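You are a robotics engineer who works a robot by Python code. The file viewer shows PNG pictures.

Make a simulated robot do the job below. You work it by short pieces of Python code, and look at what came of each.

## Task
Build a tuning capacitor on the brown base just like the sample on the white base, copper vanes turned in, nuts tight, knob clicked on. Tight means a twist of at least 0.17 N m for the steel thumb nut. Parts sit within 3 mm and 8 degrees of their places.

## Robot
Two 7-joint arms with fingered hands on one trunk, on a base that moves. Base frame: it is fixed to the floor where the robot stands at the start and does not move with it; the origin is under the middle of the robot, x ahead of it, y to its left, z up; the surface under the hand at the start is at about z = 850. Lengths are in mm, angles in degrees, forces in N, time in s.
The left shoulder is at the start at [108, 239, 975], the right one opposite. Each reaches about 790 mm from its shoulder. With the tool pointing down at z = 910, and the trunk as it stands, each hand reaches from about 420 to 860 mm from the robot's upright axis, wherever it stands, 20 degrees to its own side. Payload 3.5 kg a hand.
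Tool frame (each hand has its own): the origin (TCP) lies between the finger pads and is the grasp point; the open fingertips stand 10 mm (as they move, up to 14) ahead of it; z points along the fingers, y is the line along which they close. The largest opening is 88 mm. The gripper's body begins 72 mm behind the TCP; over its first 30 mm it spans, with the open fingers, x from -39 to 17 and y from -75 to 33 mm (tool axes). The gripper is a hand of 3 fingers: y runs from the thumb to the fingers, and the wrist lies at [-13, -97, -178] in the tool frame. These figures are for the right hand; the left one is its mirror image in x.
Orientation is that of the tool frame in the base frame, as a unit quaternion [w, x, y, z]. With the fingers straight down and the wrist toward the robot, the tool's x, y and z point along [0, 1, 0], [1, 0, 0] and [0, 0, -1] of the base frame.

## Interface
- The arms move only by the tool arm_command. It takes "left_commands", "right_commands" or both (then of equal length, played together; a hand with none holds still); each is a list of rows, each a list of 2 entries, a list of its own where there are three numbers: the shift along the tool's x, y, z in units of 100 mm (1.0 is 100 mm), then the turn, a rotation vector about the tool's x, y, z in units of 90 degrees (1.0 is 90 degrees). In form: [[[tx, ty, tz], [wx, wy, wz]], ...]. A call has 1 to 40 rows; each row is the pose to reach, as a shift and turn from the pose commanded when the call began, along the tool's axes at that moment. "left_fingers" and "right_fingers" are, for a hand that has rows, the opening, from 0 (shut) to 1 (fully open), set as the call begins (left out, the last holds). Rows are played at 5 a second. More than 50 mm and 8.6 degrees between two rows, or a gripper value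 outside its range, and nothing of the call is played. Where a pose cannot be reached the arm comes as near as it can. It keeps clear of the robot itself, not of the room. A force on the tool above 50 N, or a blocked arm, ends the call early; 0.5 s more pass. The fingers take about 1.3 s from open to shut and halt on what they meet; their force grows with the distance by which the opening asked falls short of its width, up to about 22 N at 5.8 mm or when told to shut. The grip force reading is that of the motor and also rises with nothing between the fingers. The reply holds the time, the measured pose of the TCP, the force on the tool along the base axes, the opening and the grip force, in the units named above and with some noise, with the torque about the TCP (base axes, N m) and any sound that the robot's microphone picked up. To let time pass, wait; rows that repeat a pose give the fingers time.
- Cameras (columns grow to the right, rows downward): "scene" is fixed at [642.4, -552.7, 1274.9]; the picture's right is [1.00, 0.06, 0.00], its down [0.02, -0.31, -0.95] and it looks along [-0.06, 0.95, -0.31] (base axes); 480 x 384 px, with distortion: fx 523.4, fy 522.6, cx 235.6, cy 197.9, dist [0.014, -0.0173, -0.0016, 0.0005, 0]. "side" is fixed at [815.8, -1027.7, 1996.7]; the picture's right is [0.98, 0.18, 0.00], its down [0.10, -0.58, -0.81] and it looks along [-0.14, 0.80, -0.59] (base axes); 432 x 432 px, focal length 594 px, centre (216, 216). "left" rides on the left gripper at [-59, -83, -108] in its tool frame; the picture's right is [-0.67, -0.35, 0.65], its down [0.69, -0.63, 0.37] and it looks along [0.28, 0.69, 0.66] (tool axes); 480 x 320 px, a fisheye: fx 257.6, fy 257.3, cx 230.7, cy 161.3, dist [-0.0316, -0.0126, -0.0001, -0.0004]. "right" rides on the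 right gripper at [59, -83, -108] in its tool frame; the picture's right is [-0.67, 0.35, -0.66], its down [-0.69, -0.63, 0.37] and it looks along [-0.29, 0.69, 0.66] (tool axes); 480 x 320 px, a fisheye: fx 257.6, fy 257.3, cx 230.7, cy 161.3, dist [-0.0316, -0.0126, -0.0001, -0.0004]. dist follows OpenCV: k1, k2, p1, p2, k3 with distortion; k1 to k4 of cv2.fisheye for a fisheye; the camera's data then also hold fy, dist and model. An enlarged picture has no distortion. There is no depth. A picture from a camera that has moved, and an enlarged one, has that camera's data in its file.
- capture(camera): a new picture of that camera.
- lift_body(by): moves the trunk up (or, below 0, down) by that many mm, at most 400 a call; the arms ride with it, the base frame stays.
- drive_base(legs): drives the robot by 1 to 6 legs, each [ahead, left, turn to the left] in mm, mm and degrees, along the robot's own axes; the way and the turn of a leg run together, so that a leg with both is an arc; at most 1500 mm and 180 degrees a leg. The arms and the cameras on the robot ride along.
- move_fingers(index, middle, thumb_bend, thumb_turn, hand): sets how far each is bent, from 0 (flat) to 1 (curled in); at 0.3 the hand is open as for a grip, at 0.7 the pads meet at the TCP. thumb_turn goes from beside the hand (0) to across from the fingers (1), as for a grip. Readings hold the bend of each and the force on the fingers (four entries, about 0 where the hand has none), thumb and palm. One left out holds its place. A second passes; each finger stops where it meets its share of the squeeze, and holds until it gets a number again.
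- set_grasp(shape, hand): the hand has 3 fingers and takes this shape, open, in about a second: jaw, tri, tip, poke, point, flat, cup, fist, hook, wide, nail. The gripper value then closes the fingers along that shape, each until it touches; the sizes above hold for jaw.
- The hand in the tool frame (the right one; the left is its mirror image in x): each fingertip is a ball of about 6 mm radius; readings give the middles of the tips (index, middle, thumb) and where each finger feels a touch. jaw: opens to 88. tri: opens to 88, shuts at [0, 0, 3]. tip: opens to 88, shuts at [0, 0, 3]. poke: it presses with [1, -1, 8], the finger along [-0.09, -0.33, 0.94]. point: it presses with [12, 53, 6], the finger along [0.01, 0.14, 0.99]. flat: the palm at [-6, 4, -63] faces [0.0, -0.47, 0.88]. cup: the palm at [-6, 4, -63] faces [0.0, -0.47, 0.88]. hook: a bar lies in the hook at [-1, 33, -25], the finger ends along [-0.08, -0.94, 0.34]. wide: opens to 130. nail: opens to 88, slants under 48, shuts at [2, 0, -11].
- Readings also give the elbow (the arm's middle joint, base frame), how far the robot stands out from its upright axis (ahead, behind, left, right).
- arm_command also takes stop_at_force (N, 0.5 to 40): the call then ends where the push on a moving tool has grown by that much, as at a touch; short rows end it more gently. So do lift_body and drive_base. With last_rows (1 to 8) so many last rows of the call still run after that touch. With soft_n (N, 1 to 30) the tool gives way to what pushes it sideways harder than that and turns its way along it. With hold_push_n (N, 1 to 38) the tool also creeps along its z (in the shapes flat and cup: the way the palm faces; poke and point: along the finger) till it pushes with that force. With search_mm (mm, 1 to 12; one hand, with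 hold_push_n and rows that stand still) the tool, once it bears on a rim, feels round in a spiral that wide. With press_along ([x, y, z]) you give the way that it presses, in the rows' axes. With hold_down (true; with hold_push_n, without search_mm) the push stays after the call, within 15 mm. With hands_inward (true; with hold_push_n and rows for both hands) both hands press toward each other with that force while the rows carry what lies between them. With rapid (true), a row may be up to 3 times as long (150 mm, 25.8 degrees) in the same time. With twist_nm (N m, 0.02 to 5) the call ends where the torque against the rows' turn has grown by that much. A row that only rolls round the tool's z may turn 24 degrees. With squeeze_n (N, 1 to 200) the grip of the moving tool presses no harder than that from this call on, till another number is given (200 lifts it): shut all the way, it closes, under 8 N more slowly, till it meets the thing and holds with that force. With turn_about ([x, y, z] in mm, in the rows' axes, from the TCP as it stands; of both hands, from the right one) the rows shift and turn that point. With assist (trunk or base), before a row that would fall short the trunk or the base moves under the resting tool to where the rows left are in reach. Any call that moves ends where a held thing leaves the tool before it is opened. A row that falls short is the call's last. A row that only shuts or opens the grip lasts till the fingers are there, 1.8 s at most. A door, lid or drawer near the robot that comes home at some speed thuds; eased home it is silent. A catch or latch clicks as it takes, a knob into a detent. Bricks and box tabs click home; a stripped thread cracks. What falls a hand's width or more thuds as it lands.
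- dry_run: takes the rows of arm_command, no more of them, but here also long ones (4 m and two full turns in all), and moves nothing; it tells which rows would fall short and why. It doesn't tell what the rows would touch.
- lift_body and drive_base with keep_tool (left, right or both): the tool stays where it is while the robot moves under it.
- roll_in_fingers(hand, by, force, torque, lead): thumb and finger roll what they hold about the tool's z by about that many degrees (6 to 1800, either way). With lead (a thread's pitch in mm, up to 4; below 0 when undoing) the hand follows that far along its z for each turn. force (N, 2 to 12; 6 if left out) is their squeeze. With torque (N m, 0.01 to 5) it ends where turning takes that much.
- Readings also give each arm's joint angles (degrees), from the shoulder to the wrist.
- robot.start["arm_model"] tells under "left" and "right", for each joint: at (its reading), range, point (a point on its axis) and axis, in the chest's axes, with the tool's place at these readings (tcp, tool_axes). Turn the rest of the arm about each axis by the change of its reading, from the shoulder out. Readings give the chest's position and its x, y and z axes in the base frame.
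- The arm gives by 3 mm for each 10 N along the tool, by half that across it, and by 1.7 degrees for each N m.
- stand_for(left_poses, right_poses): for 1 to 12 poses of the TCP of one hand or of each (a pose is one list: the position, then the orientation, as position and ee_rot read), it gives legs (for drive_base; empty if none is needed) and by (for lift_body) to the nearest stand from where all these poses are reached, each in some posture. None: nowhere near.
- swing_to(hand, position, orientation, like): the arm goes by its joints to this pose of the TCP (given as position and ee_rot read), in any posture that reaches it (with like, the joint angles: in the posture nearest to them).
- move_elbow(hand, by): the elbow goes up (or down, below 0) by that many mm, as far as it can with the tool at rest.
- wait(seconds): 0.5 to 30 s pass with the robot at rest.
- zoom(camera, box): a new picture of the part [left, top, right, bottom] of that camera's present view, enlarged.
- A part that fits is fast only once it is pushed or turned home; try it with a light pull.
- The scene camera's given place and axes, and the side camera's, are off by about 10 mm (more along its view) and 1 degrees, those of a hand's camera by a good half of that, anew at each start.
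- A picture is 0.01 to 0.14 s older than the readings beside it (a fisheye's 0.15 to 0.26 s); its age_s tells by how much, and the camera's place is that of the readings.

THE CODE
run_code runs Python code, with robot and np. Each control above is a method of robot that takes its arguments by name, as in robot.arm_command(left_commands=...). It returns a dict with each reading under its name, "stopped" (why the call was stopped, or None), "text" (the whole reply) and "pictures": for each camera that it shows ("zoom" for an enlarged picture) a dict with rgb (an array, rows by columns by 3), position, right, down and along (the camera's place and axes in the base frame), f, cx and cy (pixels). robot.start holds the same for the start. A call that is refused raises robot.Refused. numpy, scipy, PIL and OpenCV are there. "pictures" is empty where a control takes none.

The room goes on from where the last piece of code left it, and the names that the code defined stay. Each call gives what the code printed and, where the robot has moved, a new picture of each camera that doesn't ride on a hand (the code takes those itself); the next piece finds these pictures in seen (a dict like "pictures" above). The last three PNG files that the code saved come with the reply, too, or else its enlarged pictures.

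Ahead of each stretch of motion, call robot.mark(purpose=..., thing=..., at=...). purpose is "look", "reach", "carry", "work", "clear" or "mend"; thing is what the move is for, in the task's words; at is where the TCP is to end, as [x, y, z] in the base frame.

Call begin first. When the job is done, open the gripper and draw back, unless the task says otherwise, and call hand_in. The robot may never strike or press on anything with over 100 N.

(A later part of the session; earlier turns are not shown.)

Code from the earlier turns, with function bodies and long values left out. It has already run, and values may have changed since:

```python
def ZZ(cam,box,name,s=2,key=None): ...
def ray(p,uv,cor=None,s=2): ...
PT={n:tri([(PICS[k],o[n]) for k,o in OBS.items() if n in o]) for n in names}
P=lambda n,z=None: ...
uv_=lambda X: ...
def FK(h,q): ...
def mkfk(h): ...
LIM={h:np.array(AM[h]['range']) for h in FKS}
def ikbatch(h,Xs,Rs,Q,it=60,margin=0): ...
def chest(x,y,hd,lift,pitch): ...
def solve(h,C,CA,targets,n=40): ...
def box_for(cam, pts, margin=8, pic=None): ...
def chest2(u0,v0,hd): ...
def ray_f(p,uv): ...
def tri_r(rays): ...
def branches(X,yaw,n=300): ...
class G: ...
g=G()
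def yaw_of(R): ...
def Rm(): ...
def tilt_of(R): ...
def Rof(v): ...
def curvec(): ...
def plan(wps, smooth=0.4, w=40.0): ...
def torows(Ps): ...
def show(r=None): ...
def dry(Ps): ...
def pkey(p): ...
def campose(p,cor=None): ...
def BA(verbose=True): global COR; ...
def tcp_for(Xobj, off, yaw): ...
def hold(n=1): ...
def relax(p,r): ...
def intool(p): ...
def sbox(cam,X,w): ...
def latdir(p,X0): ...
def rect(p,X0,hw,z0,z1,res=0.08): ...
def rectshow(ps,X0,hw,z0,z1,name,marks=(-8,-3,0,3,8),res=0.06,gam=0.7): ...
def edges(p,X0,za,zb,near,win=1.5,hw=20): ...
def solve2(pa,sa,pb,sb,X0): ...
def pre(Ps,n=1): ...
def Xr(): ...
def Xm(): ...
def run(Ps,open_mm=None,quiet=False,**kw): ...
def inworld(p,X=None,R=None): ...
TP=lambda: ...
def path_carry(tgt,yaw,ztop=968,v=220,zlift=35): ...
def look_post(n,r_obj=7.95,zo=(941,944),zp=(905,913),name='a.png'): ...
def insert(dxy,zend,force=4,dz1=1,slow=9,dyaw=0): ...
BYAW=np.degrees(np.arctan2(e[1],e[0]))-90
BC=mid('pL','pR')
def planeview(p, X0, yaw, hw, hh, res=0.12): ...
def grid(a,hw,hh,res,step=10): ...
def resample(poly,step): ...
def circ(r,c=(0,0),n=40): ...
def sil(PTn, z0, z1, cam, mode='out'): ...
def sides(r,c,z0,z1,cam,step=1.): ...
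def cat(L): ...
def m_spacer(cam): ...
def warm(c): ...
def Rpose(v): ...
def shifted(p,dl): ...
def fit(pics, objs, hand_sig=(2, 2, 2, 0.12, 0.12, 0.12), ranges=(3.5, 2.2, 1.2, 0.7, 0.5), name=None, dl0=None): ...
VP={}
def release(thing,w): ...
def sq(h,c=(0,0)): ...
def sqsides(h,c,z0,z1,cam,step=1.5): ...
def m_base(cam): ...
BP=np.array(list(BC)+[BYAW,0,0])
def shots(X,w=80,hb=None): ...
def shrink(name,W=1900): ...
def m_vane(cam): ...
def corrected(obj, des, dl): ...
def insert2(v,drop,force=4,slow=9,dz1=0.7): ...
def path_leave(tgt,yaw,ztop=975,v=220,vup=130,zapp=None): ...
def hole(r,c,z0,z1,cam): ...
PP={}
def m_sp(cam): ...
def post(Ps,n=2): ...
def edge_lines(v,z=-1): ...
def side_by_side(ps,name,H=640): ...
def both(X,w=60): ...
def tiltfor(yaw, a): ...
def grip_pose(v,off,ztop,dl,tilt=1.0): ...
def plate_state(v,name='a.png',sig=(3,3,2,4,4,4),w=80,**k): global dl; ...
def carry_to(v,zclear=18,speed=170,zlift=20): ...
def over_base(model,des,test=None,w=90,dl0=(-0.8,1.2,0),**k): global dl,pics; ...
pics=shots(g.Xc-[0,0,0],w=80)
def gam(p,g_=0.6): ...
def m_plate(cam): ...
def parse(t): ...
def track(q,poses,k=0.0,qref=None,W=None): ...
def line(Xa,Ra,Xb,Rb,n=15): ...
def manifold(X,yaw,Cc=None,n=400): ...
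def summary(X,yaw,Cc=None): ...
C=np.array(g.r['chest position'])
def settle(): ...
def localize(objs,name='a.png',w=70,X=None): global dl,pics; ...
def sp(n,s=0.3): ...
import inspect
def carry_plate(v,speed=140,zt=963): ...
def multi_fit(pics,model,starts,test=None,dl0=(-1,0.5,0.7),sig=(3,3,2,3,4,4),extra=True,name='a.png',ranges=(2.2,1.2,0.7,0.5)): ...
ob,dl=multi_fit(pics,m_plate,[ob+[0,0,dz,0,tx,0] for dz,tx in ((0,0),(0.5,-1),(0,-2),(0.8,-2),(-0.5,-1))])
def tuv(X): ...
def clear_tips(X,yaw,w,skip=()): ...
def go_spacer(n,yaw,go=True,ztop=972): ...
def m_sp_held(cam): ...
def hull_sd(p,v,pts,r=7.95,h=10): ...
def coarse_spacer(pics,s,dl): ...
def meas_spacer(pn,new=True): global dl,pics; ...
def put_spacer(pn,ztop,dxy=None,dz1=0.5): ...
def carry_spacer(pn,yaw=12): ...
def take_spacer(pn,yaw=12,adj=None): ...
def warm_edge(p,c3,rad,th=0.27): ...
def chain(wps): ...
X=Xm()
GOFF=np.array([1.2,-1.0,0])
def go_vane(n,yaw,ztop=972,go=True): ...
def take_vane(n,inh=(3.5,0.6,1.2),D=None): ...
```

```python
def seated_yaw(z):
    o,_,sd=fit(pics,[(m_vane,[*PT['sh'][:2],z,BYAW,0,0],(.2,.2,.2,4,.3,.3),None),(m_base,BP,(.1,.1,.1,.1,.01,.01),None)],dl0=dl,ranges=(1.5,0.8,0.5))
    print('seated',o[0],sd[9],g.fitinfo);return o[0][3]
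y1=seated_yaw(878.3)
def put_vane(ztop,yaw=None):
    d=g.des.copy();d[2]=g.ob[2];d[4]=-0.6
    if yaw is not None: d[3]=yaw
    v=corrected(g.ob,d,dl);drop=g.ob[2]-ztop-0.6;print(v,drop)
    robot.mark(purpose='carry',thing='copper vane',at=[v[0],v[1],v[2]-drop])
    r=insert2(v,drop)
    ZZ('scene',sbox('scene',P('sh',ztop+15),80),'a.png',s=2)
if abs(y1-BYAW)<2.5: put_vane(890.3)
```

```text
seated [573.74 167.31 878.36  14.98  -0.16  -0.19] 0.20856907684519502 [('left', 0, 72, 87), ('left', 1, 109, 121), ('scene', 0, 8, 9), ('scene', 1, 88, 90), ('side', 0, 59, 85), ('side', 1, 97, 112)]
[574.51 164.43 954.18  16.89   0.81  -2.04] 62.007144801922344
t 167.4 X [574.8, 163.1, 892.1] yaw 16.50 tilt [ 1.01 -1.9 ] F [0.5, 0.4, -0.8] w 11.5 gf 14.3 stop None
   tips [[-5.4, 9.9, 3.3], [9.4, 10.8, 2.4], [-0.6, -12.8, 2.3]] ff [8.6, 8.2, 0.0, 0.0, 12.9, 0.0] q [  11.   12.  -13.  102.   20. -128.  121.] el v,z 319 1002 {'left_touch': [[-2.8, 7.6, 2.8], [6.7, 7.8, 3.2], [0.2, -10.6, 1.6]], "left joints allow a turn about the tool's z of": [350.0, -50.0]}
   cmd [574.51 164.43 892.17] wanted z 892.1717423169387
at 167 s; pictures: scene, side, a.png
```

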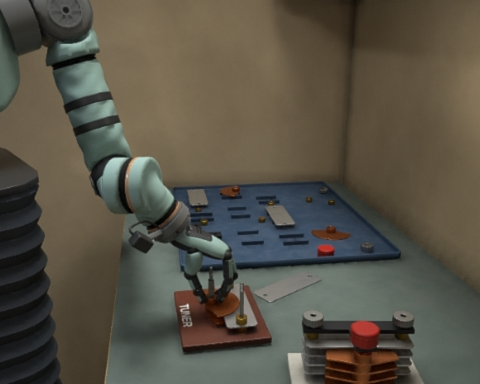

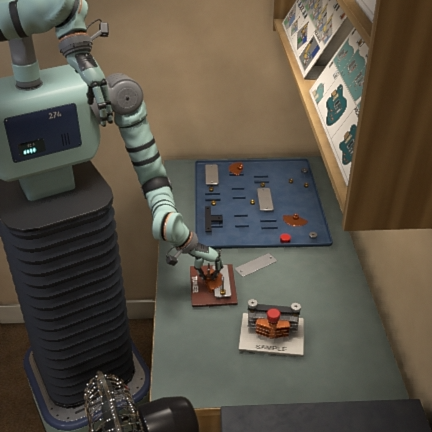

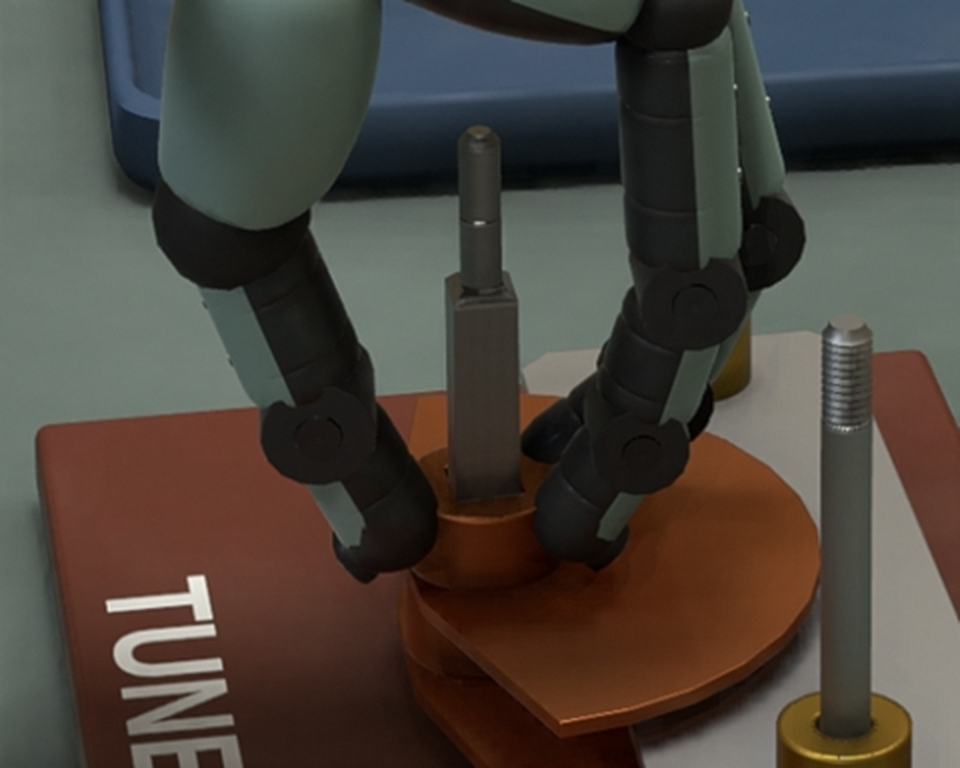

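```python
POFF=np.array([11.0,-0.4,0])
def go_plate(k,dlp=(0.5,-0.5,0.8),go=True):
    v=grip_pose(PP[k],POFF,3.3,np.array(dlp),1.0);X=Xm();y0=yaw_of(g.Rc)
    d=v[:2]-X[:2];L=np.linalg.norm(d);a=X[:2]+d/L*150
    Ps=post(plan([(X[0],X[1],972,None,130),(a[0],a[1],972,y0+(v[3]-y0)*150/L,220,v[4:6]),(v[0],v[1],v[2]+30,v[3],220),(*v[:4],70)]))
    t=dry(Ps);print(len(Ps),t.split('\n')[0],summary(v[:3],v[3]))
    if not t.startswith('every row') or not go: print(t);return False
    robot.mark(purpose='reach',thing='stator plate',at=list(v[:3]))
    run(Ps,open_mm=53)
    g.ob=plate_state(PP[k],sig=(1,1,.2,.5,.3,.3));return True
if go_plate(4,go=False) is False: pass
```

```text
23 every row is in reach best m25 elv 535 z 1310 | J3~0: m1 elv 641 z 1163 q [-65.  13.  38. 111.  51. -39.  29.] | max elv 641
every row is in reach
left fingertips at the last pose, as now bent (base frame): [[493.0, 713.0, 865.0], [491.0, 727.0, 865.0], [469.0, 712.0, 866.0]]
at 167 s; pictures: scene, side
```

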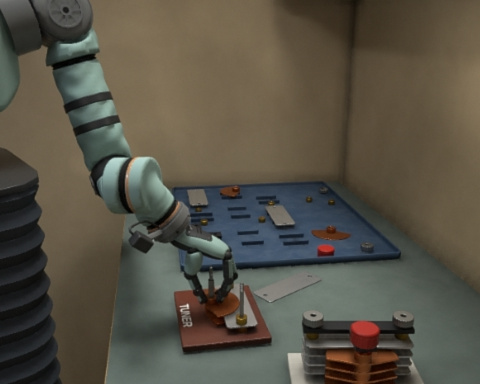

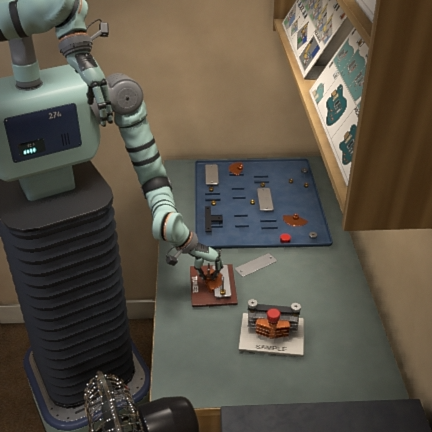

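```python
release('copper vane',31)
go_plate(4)
```

```text
23 every row is in reach best m26 elv 532 z 1309 | J3~0: m1 elv 640 z 1162 q [-65.  13.  38. 111.  51. -39.  29.] | max elv 640
t 172.3 X [535.6, 411.8, 952.7] yaw 14.79 tilt [ 0.4  -1.17] F [0.5, 0.0, -0.3] w 52.3 gf 0.0 stop None
   tips [[-5.2, 31.6, 3.5], [10.5, 31.6, 3.0], [-0.7, -33.6, 2.9]] ff [0.0, 0.0, 0.0, 0.0, 0.0, 0.1] q [ -33.   49.    0.  144.   44. -120.  130.] el v,z 585 1121 {'left hand out of reach, approached as far as the arm can': 'row 11 (row 11: joint 4 at its end (1 is at the shoulder); short by 32.0 mm and 0.0 degrees)', "left joints allow a turn about the tool's z of": [70.0, -60.0]}
   cmd [481.18 715.58 869.35] reading-cmd [  54.42 -303.78   83.35]
plate [478.98 725.56 866.79  11.81   0.15   0.11] hand [-3.8   2.76  1.1 ] [('left', 0, 17, 21), ('scene', 0, 119, 126), ('side', 0, 94, 99)]
   in tool [6.74 2.98 3.72]
at 172 s; pictures: scene, side, a.png
```

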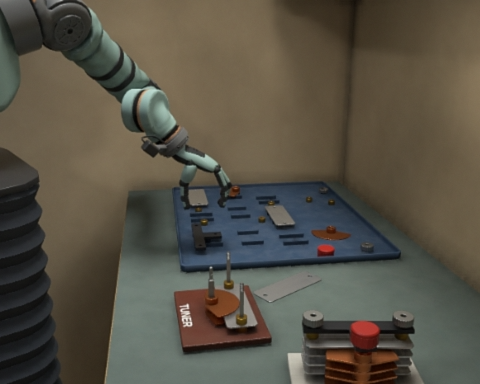

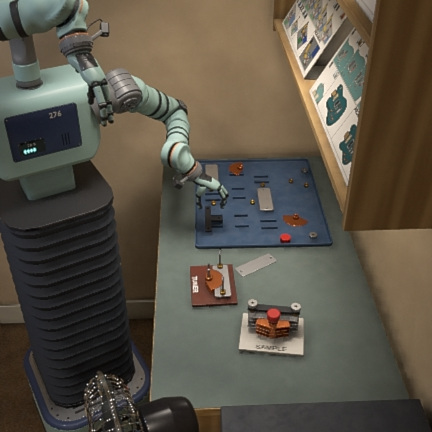

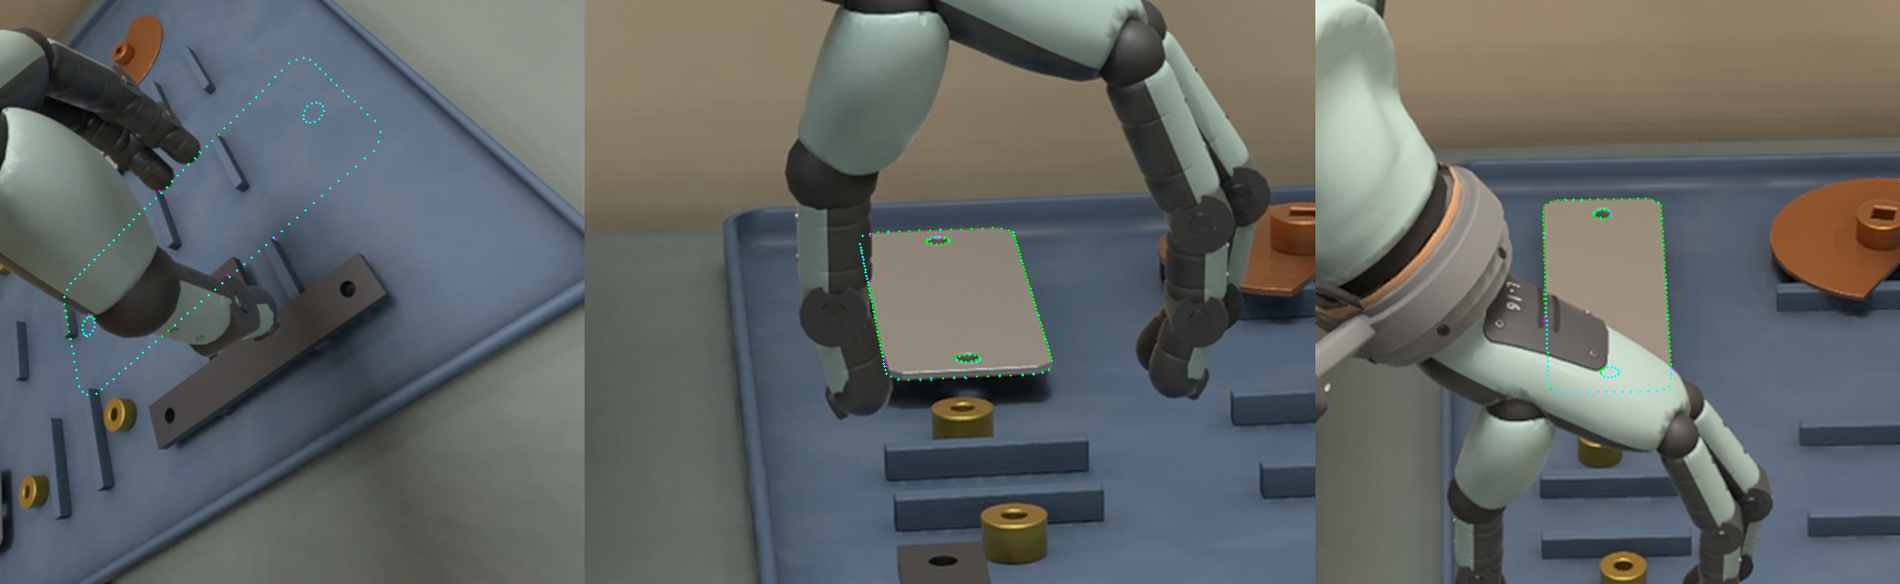

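```python
g.Xc=Xr();g.Rc=Rm()
def run(Ps,open_mm=None,quiet=False,**kw):
    rows=torows(Ps)
    if open_mm is not None: kw['left_fingers']=float(np.clip(open_mm/88.,0,1))
    r=robot.arm_command(left_commands=rows,**kw);g.r=r;g.log.append(r['text'])
    g.short=any('out of reach' in k for k in r)
    if r['stopped'] is None and not g.short and 'hold_push_n' not in kw and 'soft_n' not in kw:
        g.Rc=Rof(Ps[-1]);g.Xc=Ps[-1][:3].copy();g.n.append(Xr()-g.Xc)
    else:
        g.Xc=Xr()
        if not all(np.allclose(Rof(v),g.Rc,atol=1e-3) for v in Ps): g.Rc=Rm()
    if not quiet or g.short: show(); print('   cmd',g.Xc,'reading-cmd',Xr()-Ps[-1][:3])
    if g.short: raise RuntimeError('fell short')
    return r
def j4(Ps):
    T=track(g.r['left_joint angles'],[(v[:3],Rof(v)) for v in Ps]);return np.round([q[3] for q,_ in T])
print(LIM['left'].T, C, g.r['chest'] if 'chest' in g.r else [k for k in g.r if 'chest' in k])
v=grip_pose(PP[4],POFF,3.3,np.array((0.5,-0.5,0.8)),1.0)
Ps=post(plan([(545,490,908,13.5,180,v[4:6]),(v[0]+10,v[1]-45,902,v[3],200),(v[0],v[1],v[2]+24,v[3],150),(*v[:4],70)]))
print(j4(Ps),dry(Ps))
```

```text
[[ -66.  -23. -147.    2. -164. -164. -172.]
 [ 170.  147.  147.  144.  164.  164.  172.]] [  67.   315.6 1289.7] ['chest position', 'chest axes']
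[143. 141. 137. 135. 133. 131. 128. 124. 119. 115. 112. 110. 110. 110. 110.] every row is in reach
left fingertips at the last pose, as now bent (base frame): [[513.0, 716.0, 865.0], [510.0, 731.0, 866.0], [448.0, 708.0, 865.0]]
at 172 s; pictures: scene, side
```

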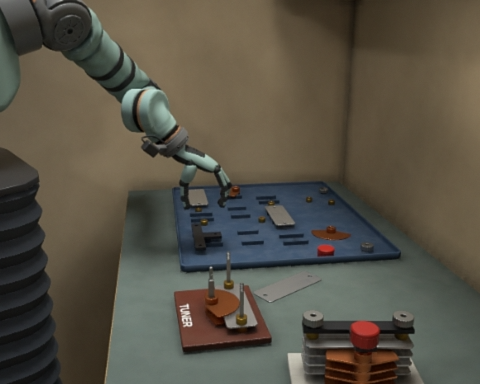

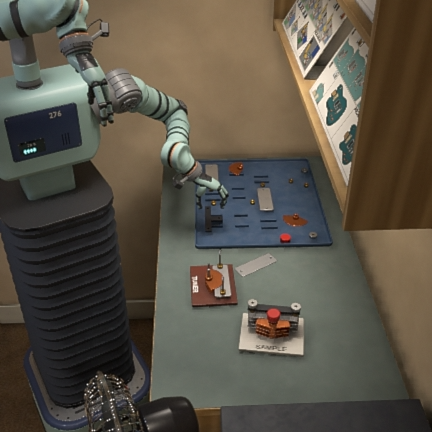

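```python
robot.mark(purpose='reach',thing='stator plate',at=list(v[:3]))
run(Ps)
dl=np.zeros(6);dl[:3]=Xr()-g.Xc+[0,0,1]
g.ob=plate_state(PP[4],sig=(1,1,.2,.5,.3,.3))
```

```text
t 176.1 X [481.8, 715.9, 867.6] yaw 11.86 tilt [-0.08 -0.82] F [0.5, -0.2, 0.1] w 52.3 gf 0.0 stop None
   tips [[-5.2, 31.6, 3.5], [10.5, 31.6, 3.0], [-0.7, -33.6, 2.9]] ff [0.0, 0.0, 0.1, 0.0, 0.0, 0.0] q [-64.  12.  38. 110.  51. -38.  28.] el v,z 636 1160 {'left_mean force': [-0.07, 0.29, 0.14], 'right_mean force': [0.5, -0.17, 0.21], "left joints allow a turn about the tool's z of": [10.0, -200.0]}
   cmd [481.18 715.58 869.35] reading-cmd [ 0.62  0.32 -1.75]
plate [479.01 725.42 866.82  11.8    0.16   0.31] hand [ 0.61  0.02 -0.64] [('left', 0, 91, 113), ('scene', 0, 135, 140), ('side', 0, 124, 134)]
   in tool [10.18 -0.74  1.88]
at 176 s; pictures: scene, side, a.png
```

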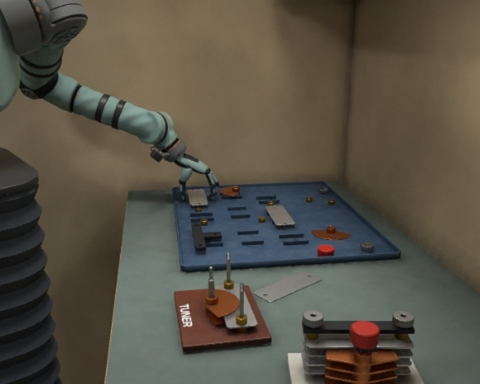

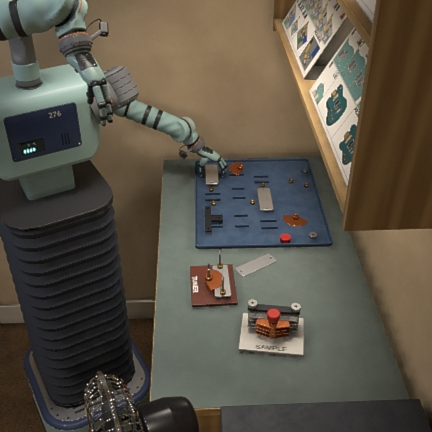

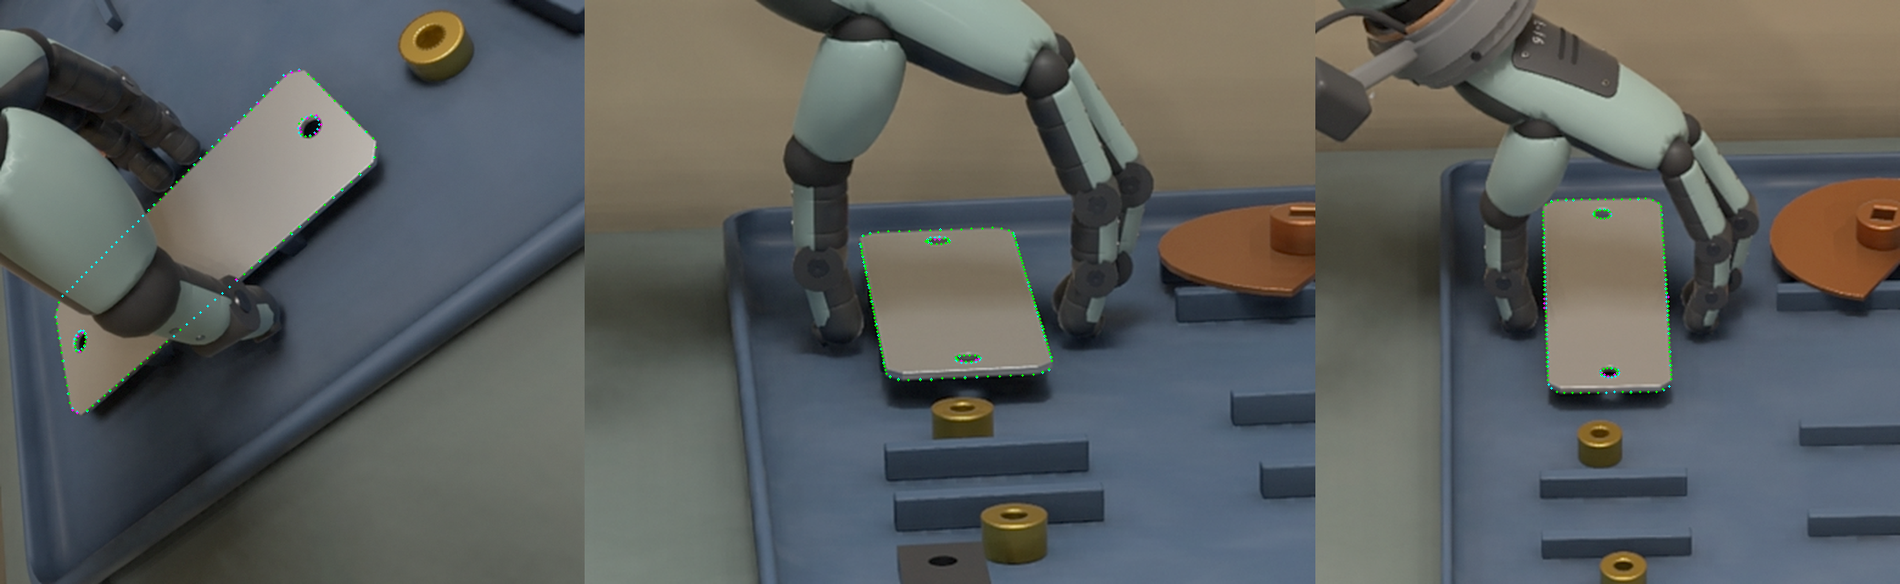

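```python
g.ob=plate_state(PP[4],sig=(1,1,.2,.5,.3,.3),hand_sig=(2,2,2,.3,.3,.3));print(dl)
def fix_plate_grip(want=(11.2,-0.4,3.3)):
    it=(g.ob[:3]-g.Xc-dl[:3])@g.Rc;e=it-np.array(want);v=curvec();v[:3]+=g.Rc@e;print('shift',g.Rc@e)
    robot.mark(purpose='reach',thing='stator plate',at=list(v[:3]))
    run(np.repeat([v],3,0))
    g.ob=plate_state(g.ob,sig=(1,1,.2,.5,.3,.3),hand_sig=(2,2,2,.3,.3,.3))
fix_plate_grip()
```

```text
plate [479.   725.41 866.82  11.81   0.18   0.21] hand [ 0.38 -0.02 -0.25] [('left', 0, 100, 113), ('scene', 0, 135, 140), ('side', 0, 125, 134)]
   in tool [10.17 -0.52  2.27]
[ 0.38 -0.02 -0.25 -0.35 -0.41 -0.1 ]
shift [ 0.07 -1.04  1.03]
t 176.7 X [481.7, 713.6, 869.5] yaw 11.77 tilt [-0.08 -0.82] F [0.2, 0.0, -0.2] w 52.3 gf 0.0 stop None
   tips [[-5.2, 31.6, 3.5], [10.5, 31.6, 3.0], [-0.7, -33.6, 2.9]] ff [0.1, 0.1, 0.0, 0.0, 0.1, 0.1] q [-64.  12.  38. 111.  51. -39.  28.] el v,z 636 1159 {'left_mean force': [0.3, 0.16, -0.4], 'right_mean force': [0.36, -0.16, -0.18], "left joints allow a turn about the tool's z of": [10.0, -200.0]}
   cmd [481.25 714.54 870.38] reading-cmd [ 0.45 -0.94 -0.88]
plate [478.98 725.53 866.71  11.8    0.16   0.31] hand [ 0.68 -1.52  0.41] [('left', 0, 103, 115), ('scene', 0, 138, 140), ('side', 0, 126, 134)]
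   in tool [12.85 -0.4   4.07]
at 177 s; pictures: scene, side, a.png
```

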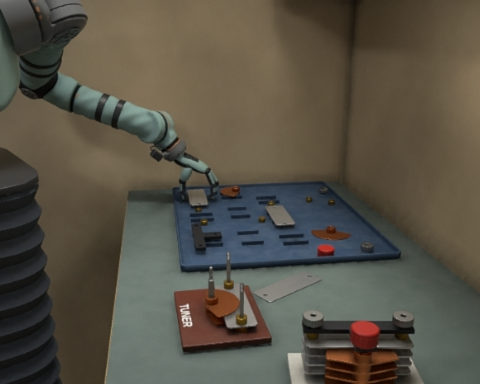

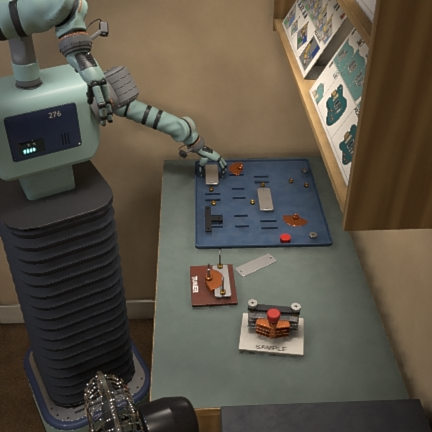

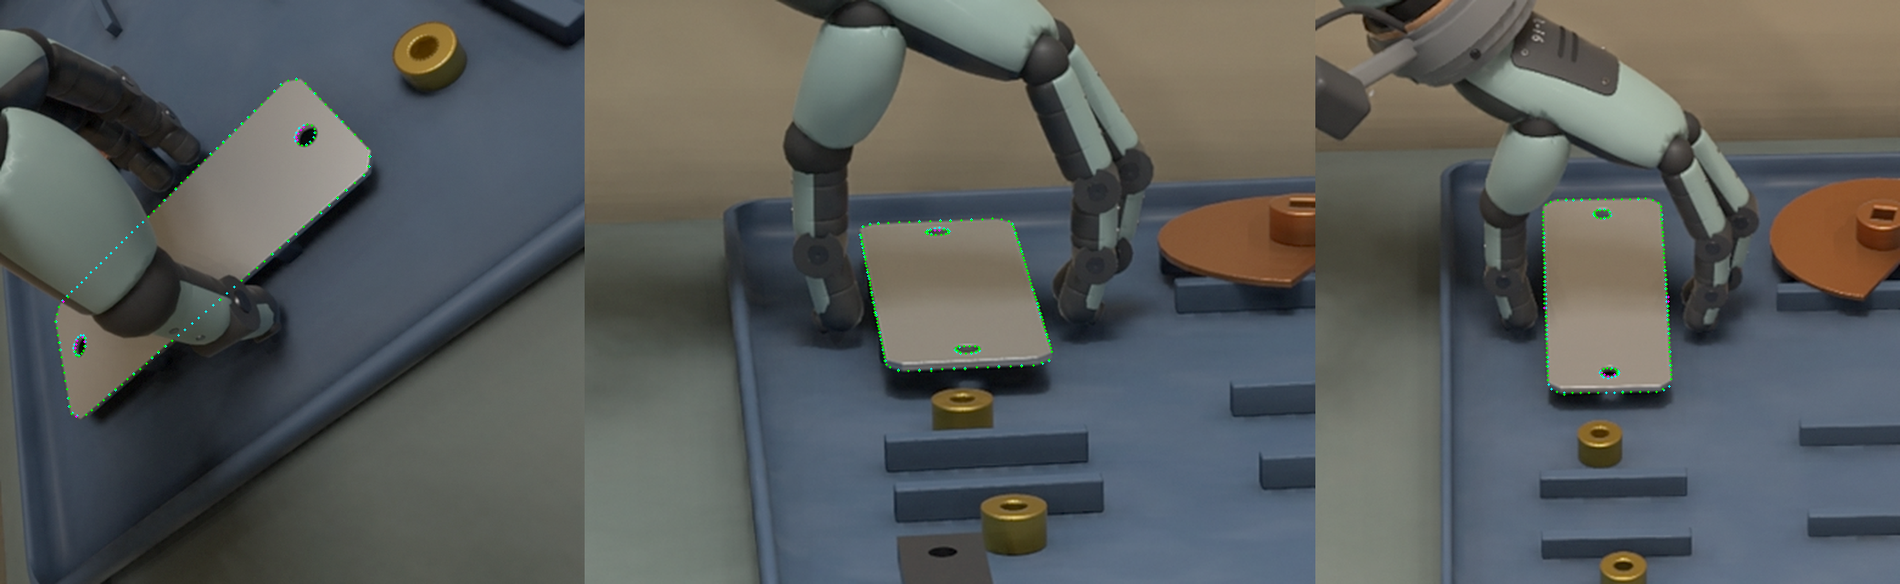

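```python
robot.mark(purpose='reach',thing='stator plate',at=list(Xm()))
run(hold(5),open_mm=38,squeeze_n=7.5)
g.ob=plate_state(g.ob)
```

```text
t 178.8 X [481.6, 713.8, 869.4] yaw 11.77 tilt [-0.08 -0.82] F [1.3, 0.3, 0.4] w 39.3 gf 6.5 stop None
   tips [[-4.7, 25.8, 4.4], [9.8, 25.8, 2.5], [-0.9, -26.7, 3.3]] ff [3.7, 2.8, 0.0, 0.0, 6.5, 0.0] q [-64.  12.  38. 111.  51. -39.  28.] el v,z 636 1159 {'left_mean force': [0.03, -0.04, 0.03], 'left_touch': [[-5.3, 22.2, 3.7], [9.1, 21.7, 3.3], [-0.9, -21.8, 3.1]], 'right_mean force': [0.01, 0.01, -0.22], "left joints allow a turn about the tool's z of": [10.0, -200.0]}
   cmd [481.25 714.54 870.38] reading-cmd [ 0.35 -0.74 -0.98]
plate [479.81 725.76 866.55  13.06   0.13   0.6 ] hand [ 0.38 -1.25  0.12] [('left', 0, 101, 114), ('scene', 0, 106, 120), ('side', 0, 122, 132)]
   in tool [12.58  0.7   3.96]
at 179 s; pictures: scene, side, a.png
```

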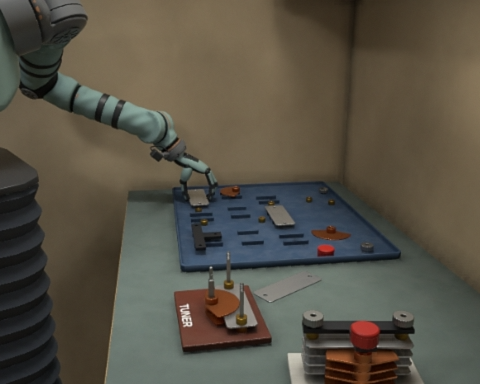

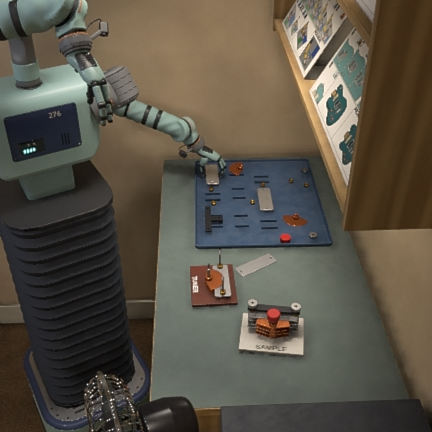

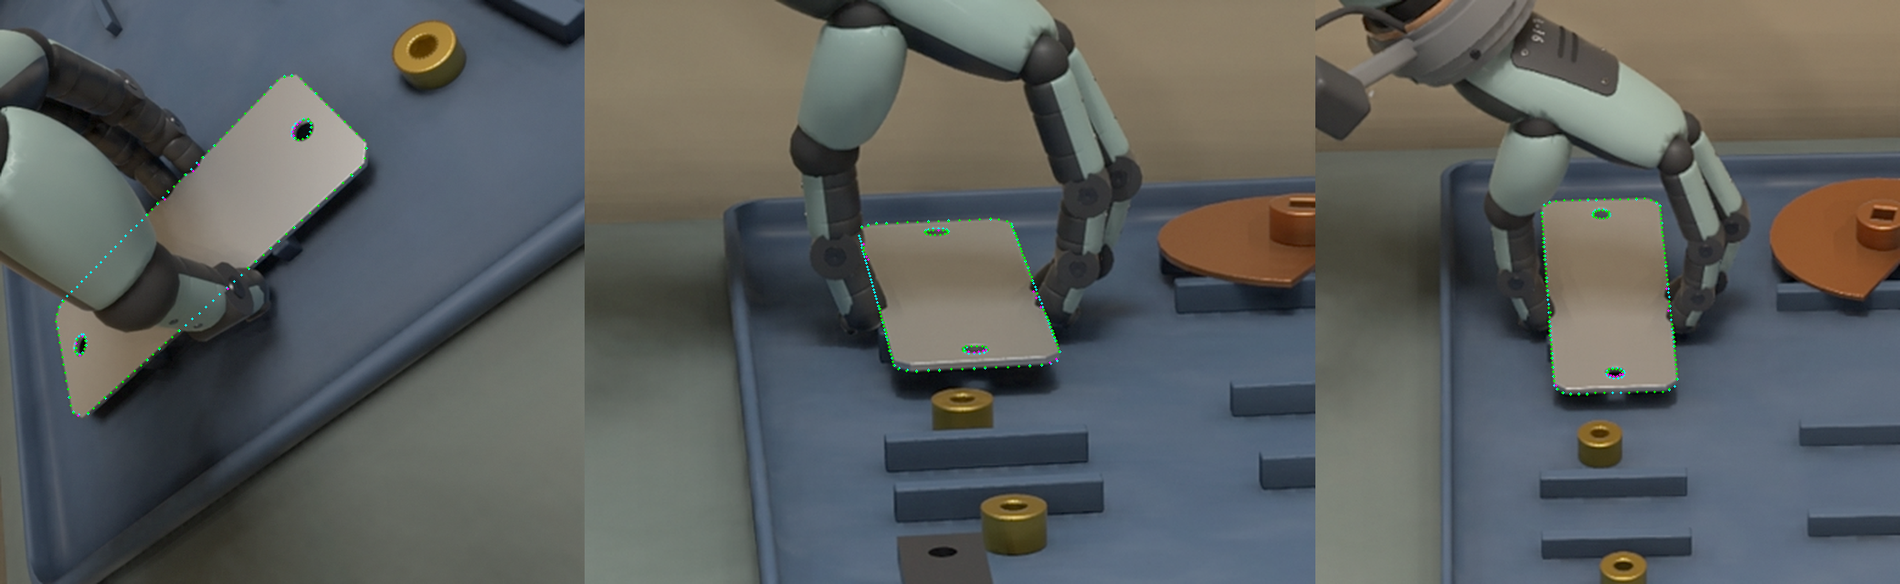

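```python
def plate_to_posts(via,sag=3.2,speed=165,zt=962,go=True):
    g.des=np.array([BC[0],BC[1],943.3,BYAW,0,0])
    pred=g.ob.copy();e=np.array([np.cos(np.radians(pred[3])),np.sin(np.radians(pred[3]))]);pred[4:6]+=-sag*e+0.8*np.array([-e[1],e[0]])
    v=corrected(pred,g.des,dl);v[:3]+=dl[:3]-np.array([-1.2,0.7,0.6]);c=curvec();print(v)
    wps=[(c[0],c[1],c[2]+18,None,60)]
    for i,w in enumerate(via):
        f=(i+1)/(len(via)+1);a=c+(v-c)*f;wps.append((*w,a[3],speed,a[4:6]))
    wps+=[(v[0]-4,v[1]+160,zt,v[3],speed,v[4:6]),(v[0],v[1],zt,v[3],speed*0.9),(*v[:4],45)]
    Ps=post(plan(wps,smooth=0.5),2);t=dry(Ps);J=j4(Ps);print(len(Ps),t.split('\n')[0],J.max())
    if not t.startswith('every row') or J.max()>140 or not go: print(t,J);return
    robot.mark(purpose='carry',thing='stator plate',at=list(v[:3]))
    run(Ps)
    g.ob=over_base(m_plate,g.des,dl0=g.hb);print('in tool',(g.ob[:3]-g.Xc-dl[:3])@g.Rc,'des-ob',g.des-g.ob)
plate_to_posts([(520,630,900),(598,440,905)])
```

```text
[610.45 162.33 945.97  12.67   3.4   -1.58]
27 every row is in reach 131.0
t 181.2 X [548.2, 551.9, 901.9] yaw 12.01 tilt [ 1.26 -1.17] F [-0.3, -0.6, 0.6] w 37.0 gf 0.0 stop stopped in row 10 (left hand): the held thing left the tool; the commanded pose is now the measured one
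   tips [[-5.8, 24.1, 3.8], [9.6, 25.3, 3.4], [-0.5, -24.1, 2.0]] ff [0.0, 0.0, 0.0, 0.0, 0.0, 0.0] q [-45.  11.  33. 130.  32. -76.  60.] el v,z 581 1076 {"left joints allow a turn about the tool's z of": [50.0, -200.0], 'stopped in row 10 (left hand)': 'the held thing left the tool; the commanded pose is now the measured one'}
   cmd [548.2 551.9 901.9] reading-cmd [-62.25 389.57 -44.07]
thing [607.68 176.68 943.47  14.62   1.54  -6.01] sd [0.13 0.6  0.38 0.14 0.18 0.62] 
base [ 0.01  0.02 -0.03  0.01  0.   -0.  ] hand [0. 0. 0.] [('scene', 0, 16, 22), ('scene', 1, 140, 147), ('side', 0, 19, 31), ('side', 1, 156, 167)]
in tool [-378.6   -18.84  -48.61] des-ob [-0.42 -1.02 -0.17 -0.59 -1.54  6.01]
at 181 s; pictures: scene, side, a.png
```

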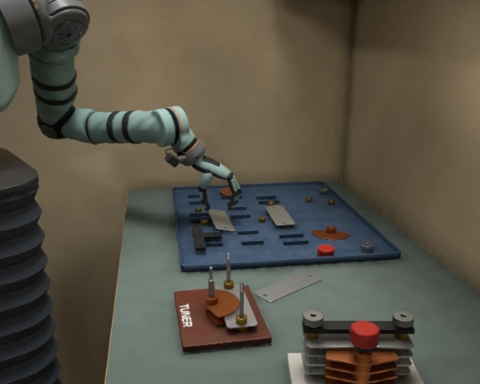

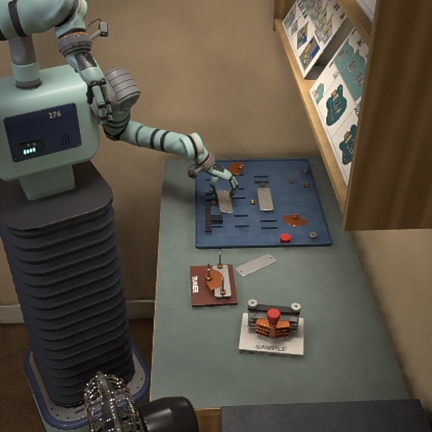

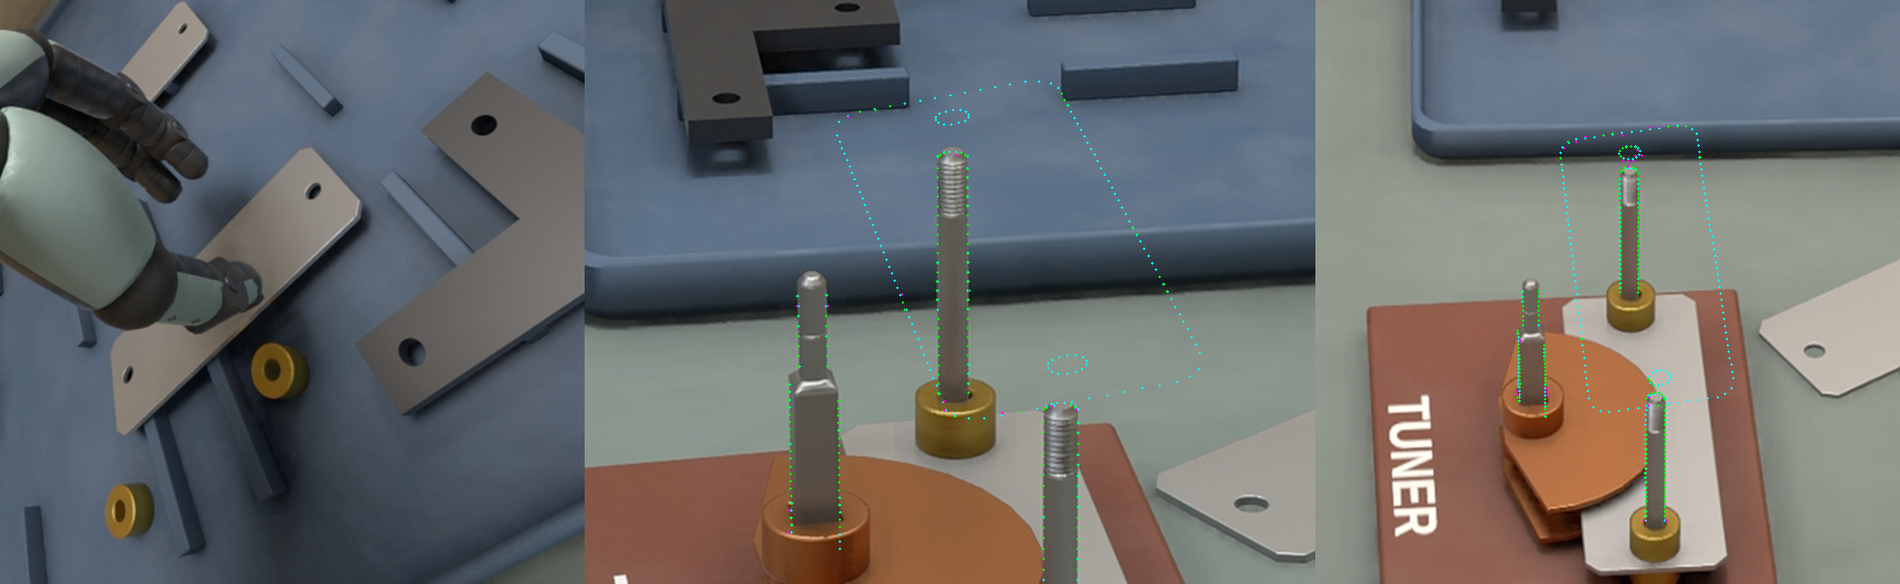

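```python
g.Xc=Xr();g.Rc=Rm()
print(g.log[-1][:900])
X0=np.array([550,565,866.])
pics=[inworld(ZZ('left',[120,60,420,320],None)),ZZ('scene',sbox('scene',X0,90),None),ZZ('side',sbox('side',X0,70),None)]
side_by_side(pics,'a.png');shrink('a.png')
```

```text
time_s: 181.2
left_position: [548.2, 551.9, 901.9]
left_ee_rot: [0.001, 0.629, 0.777, 0.015]
left_force: [-0.3, -0.6, 0.6]
left_ft_torque: [0.0, 0.01, -0.02]
left_width: 37.0
left_finger_force: 0.0
left_shape: jaw
left_bend: [0.53, 0.52, 0.52, 1.0]
left_finger forces: [0.0, 0.0, 0.0, 0.0, 0.0, 0.0]
left_fingertips: [[-5.8, 24.1, 3.8], [9.6, 25.3, 3.4], [-0.5, -24.1, 2.0]]
left_joint angles: [-44.7, 10.8, 32.7, 130.3, 31.8, -76.3, 59.7]
left_elbow: [174.6, 633.1, 1076.0]
right_position: [385.4, -2.2, 1461.9]
right_ee_rot: [0.0, 0.941, 0.339, 0.001]
right_force: [-0.2, -1.1, 1.0]
right_ft_torque: [0.0, -0.01, 0.0]
right_width: 87.5
right_finger_force: 0.1
right_shape: jaw
right_bend: [0.3, 0.3, 0.3, 0.97]
right_finger forces: [0.0, 0.0, 0.0, 0.0, 0.1, 0.0]
right_fingertips: [[5.3, 49.9, 2.3], [-9.3, 49.2, 2.7], [0.0, -49.7, 0.8]]
right_joint angles: [145.1, 34.6, -94.1, 72.1, -99.6, 101.2,
at 181 s; pictures: a.png
```

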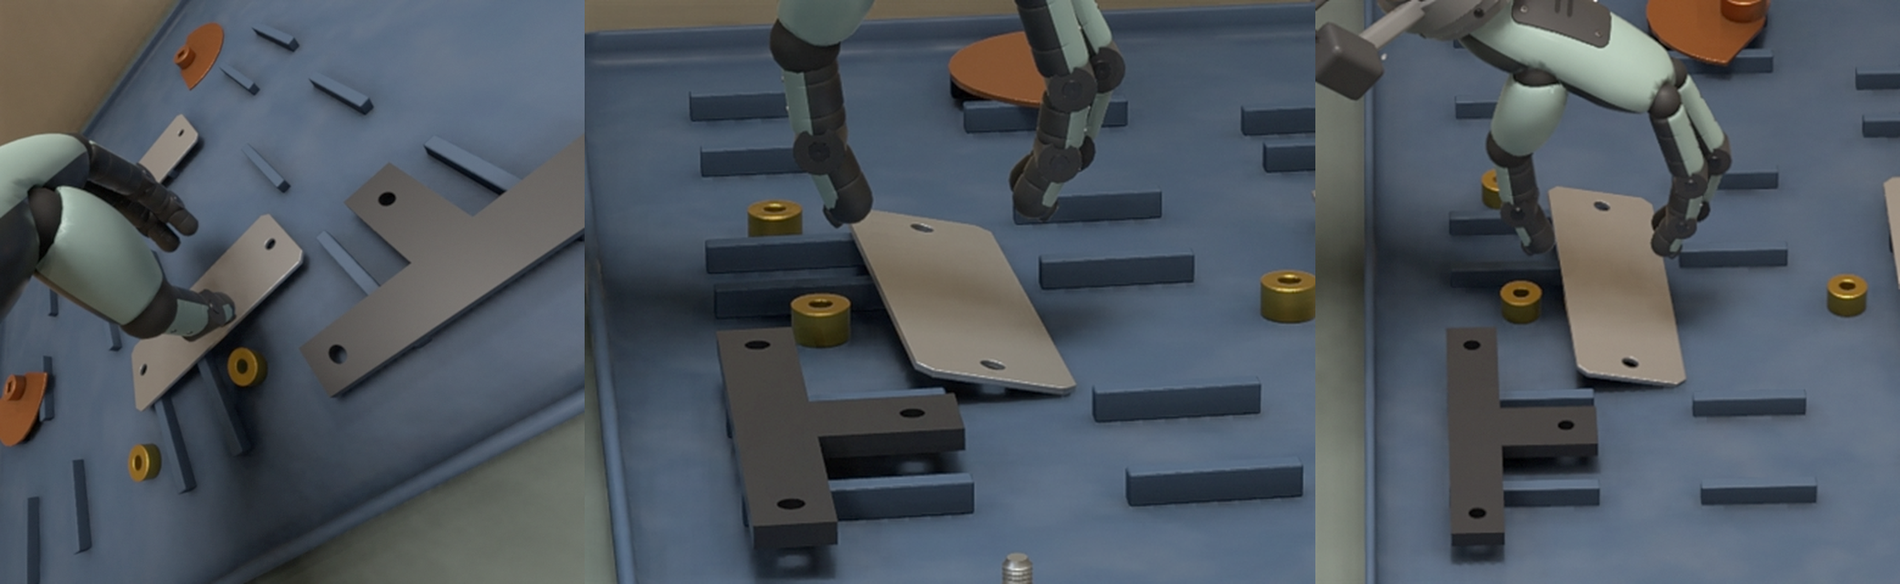

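```python
ps,pd=pics[1],pics[2]
def pix(p,u,v,W,off):  # from the stitched picture (584 high) to that picture's pixels
    s=p['rgb'].shape[0]/584.;return np.array([(u-off)*s,v*s])
hs=[]
for (a,b) in (((922,228),(1602,206)),((992,364),(1629,362))):
    A=[];B=[]
    for p,uv,off in ((ps,a,585),(pd,b,1315)):
        q=pix(p,*uv,0,off);o,d=ray(p,q,s=1);M=np.eye(3)-np.outer(d,d)/(d@d);A.append(M);B.append(M@o)
    hs.append(np.linalg.solve(sum(A),sum(B)))
print(hs,np.linalg.norm(hs[0]-hs[1]))
c=(hs[0]+hs[1])/2;d=hs[0]-hs[1];yw=np.degrees(np.arctan2(d[1],d[0]))-90
s0=np.array([*c,yw,-12*np.sin(np.radians(yw)),12*np.cos(np.radians(yw))])
o,dl,sd=fit(pics,[(m_plate,s0,(3,3,3,3,5,5),None)],name='a.png');shrink('a.png');print(o[0],dl,g.fitinfo,tuv(o[0]))
PP[4]=o[0]
for x,y in ((-22,64),(-22,-64),(22,64),(22,-64),(-22,0),(22,0)):
    w=o[0][:3]+Rpose(o[0])@[x,y,-2];print(x,y,tuv(w),w[2])
```

```text
[array([537.39, 625.38, 863.94]), array([565.7 , 521.27, 862.76])] 107.89485079004784
[551.52 573.85 862.97  15.47  -2.39  12.05] [ 3.75  0.12  0.22  0.01  0.03 -0.02] [('left', 0, 61, 76), ('scene', 0, 134, 136), ('side', 0, 115, 136)] [-36.51 -59.95]
-22 64 [-62.38   2.51] 866.6919240660767
-22 -64 [ -54.4  -125.23] 864.6762713608814
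22 64 [-19.47   5.33] 857.357888420971
22 -64 [ -11.5 -122.4] 855.3422357157757
-22 0 [-58.39 -61.36] 865.6840977134791
22 0 [-15.48 -58.53] 856.3500620683734
at 181 s; pictures: a.png
```

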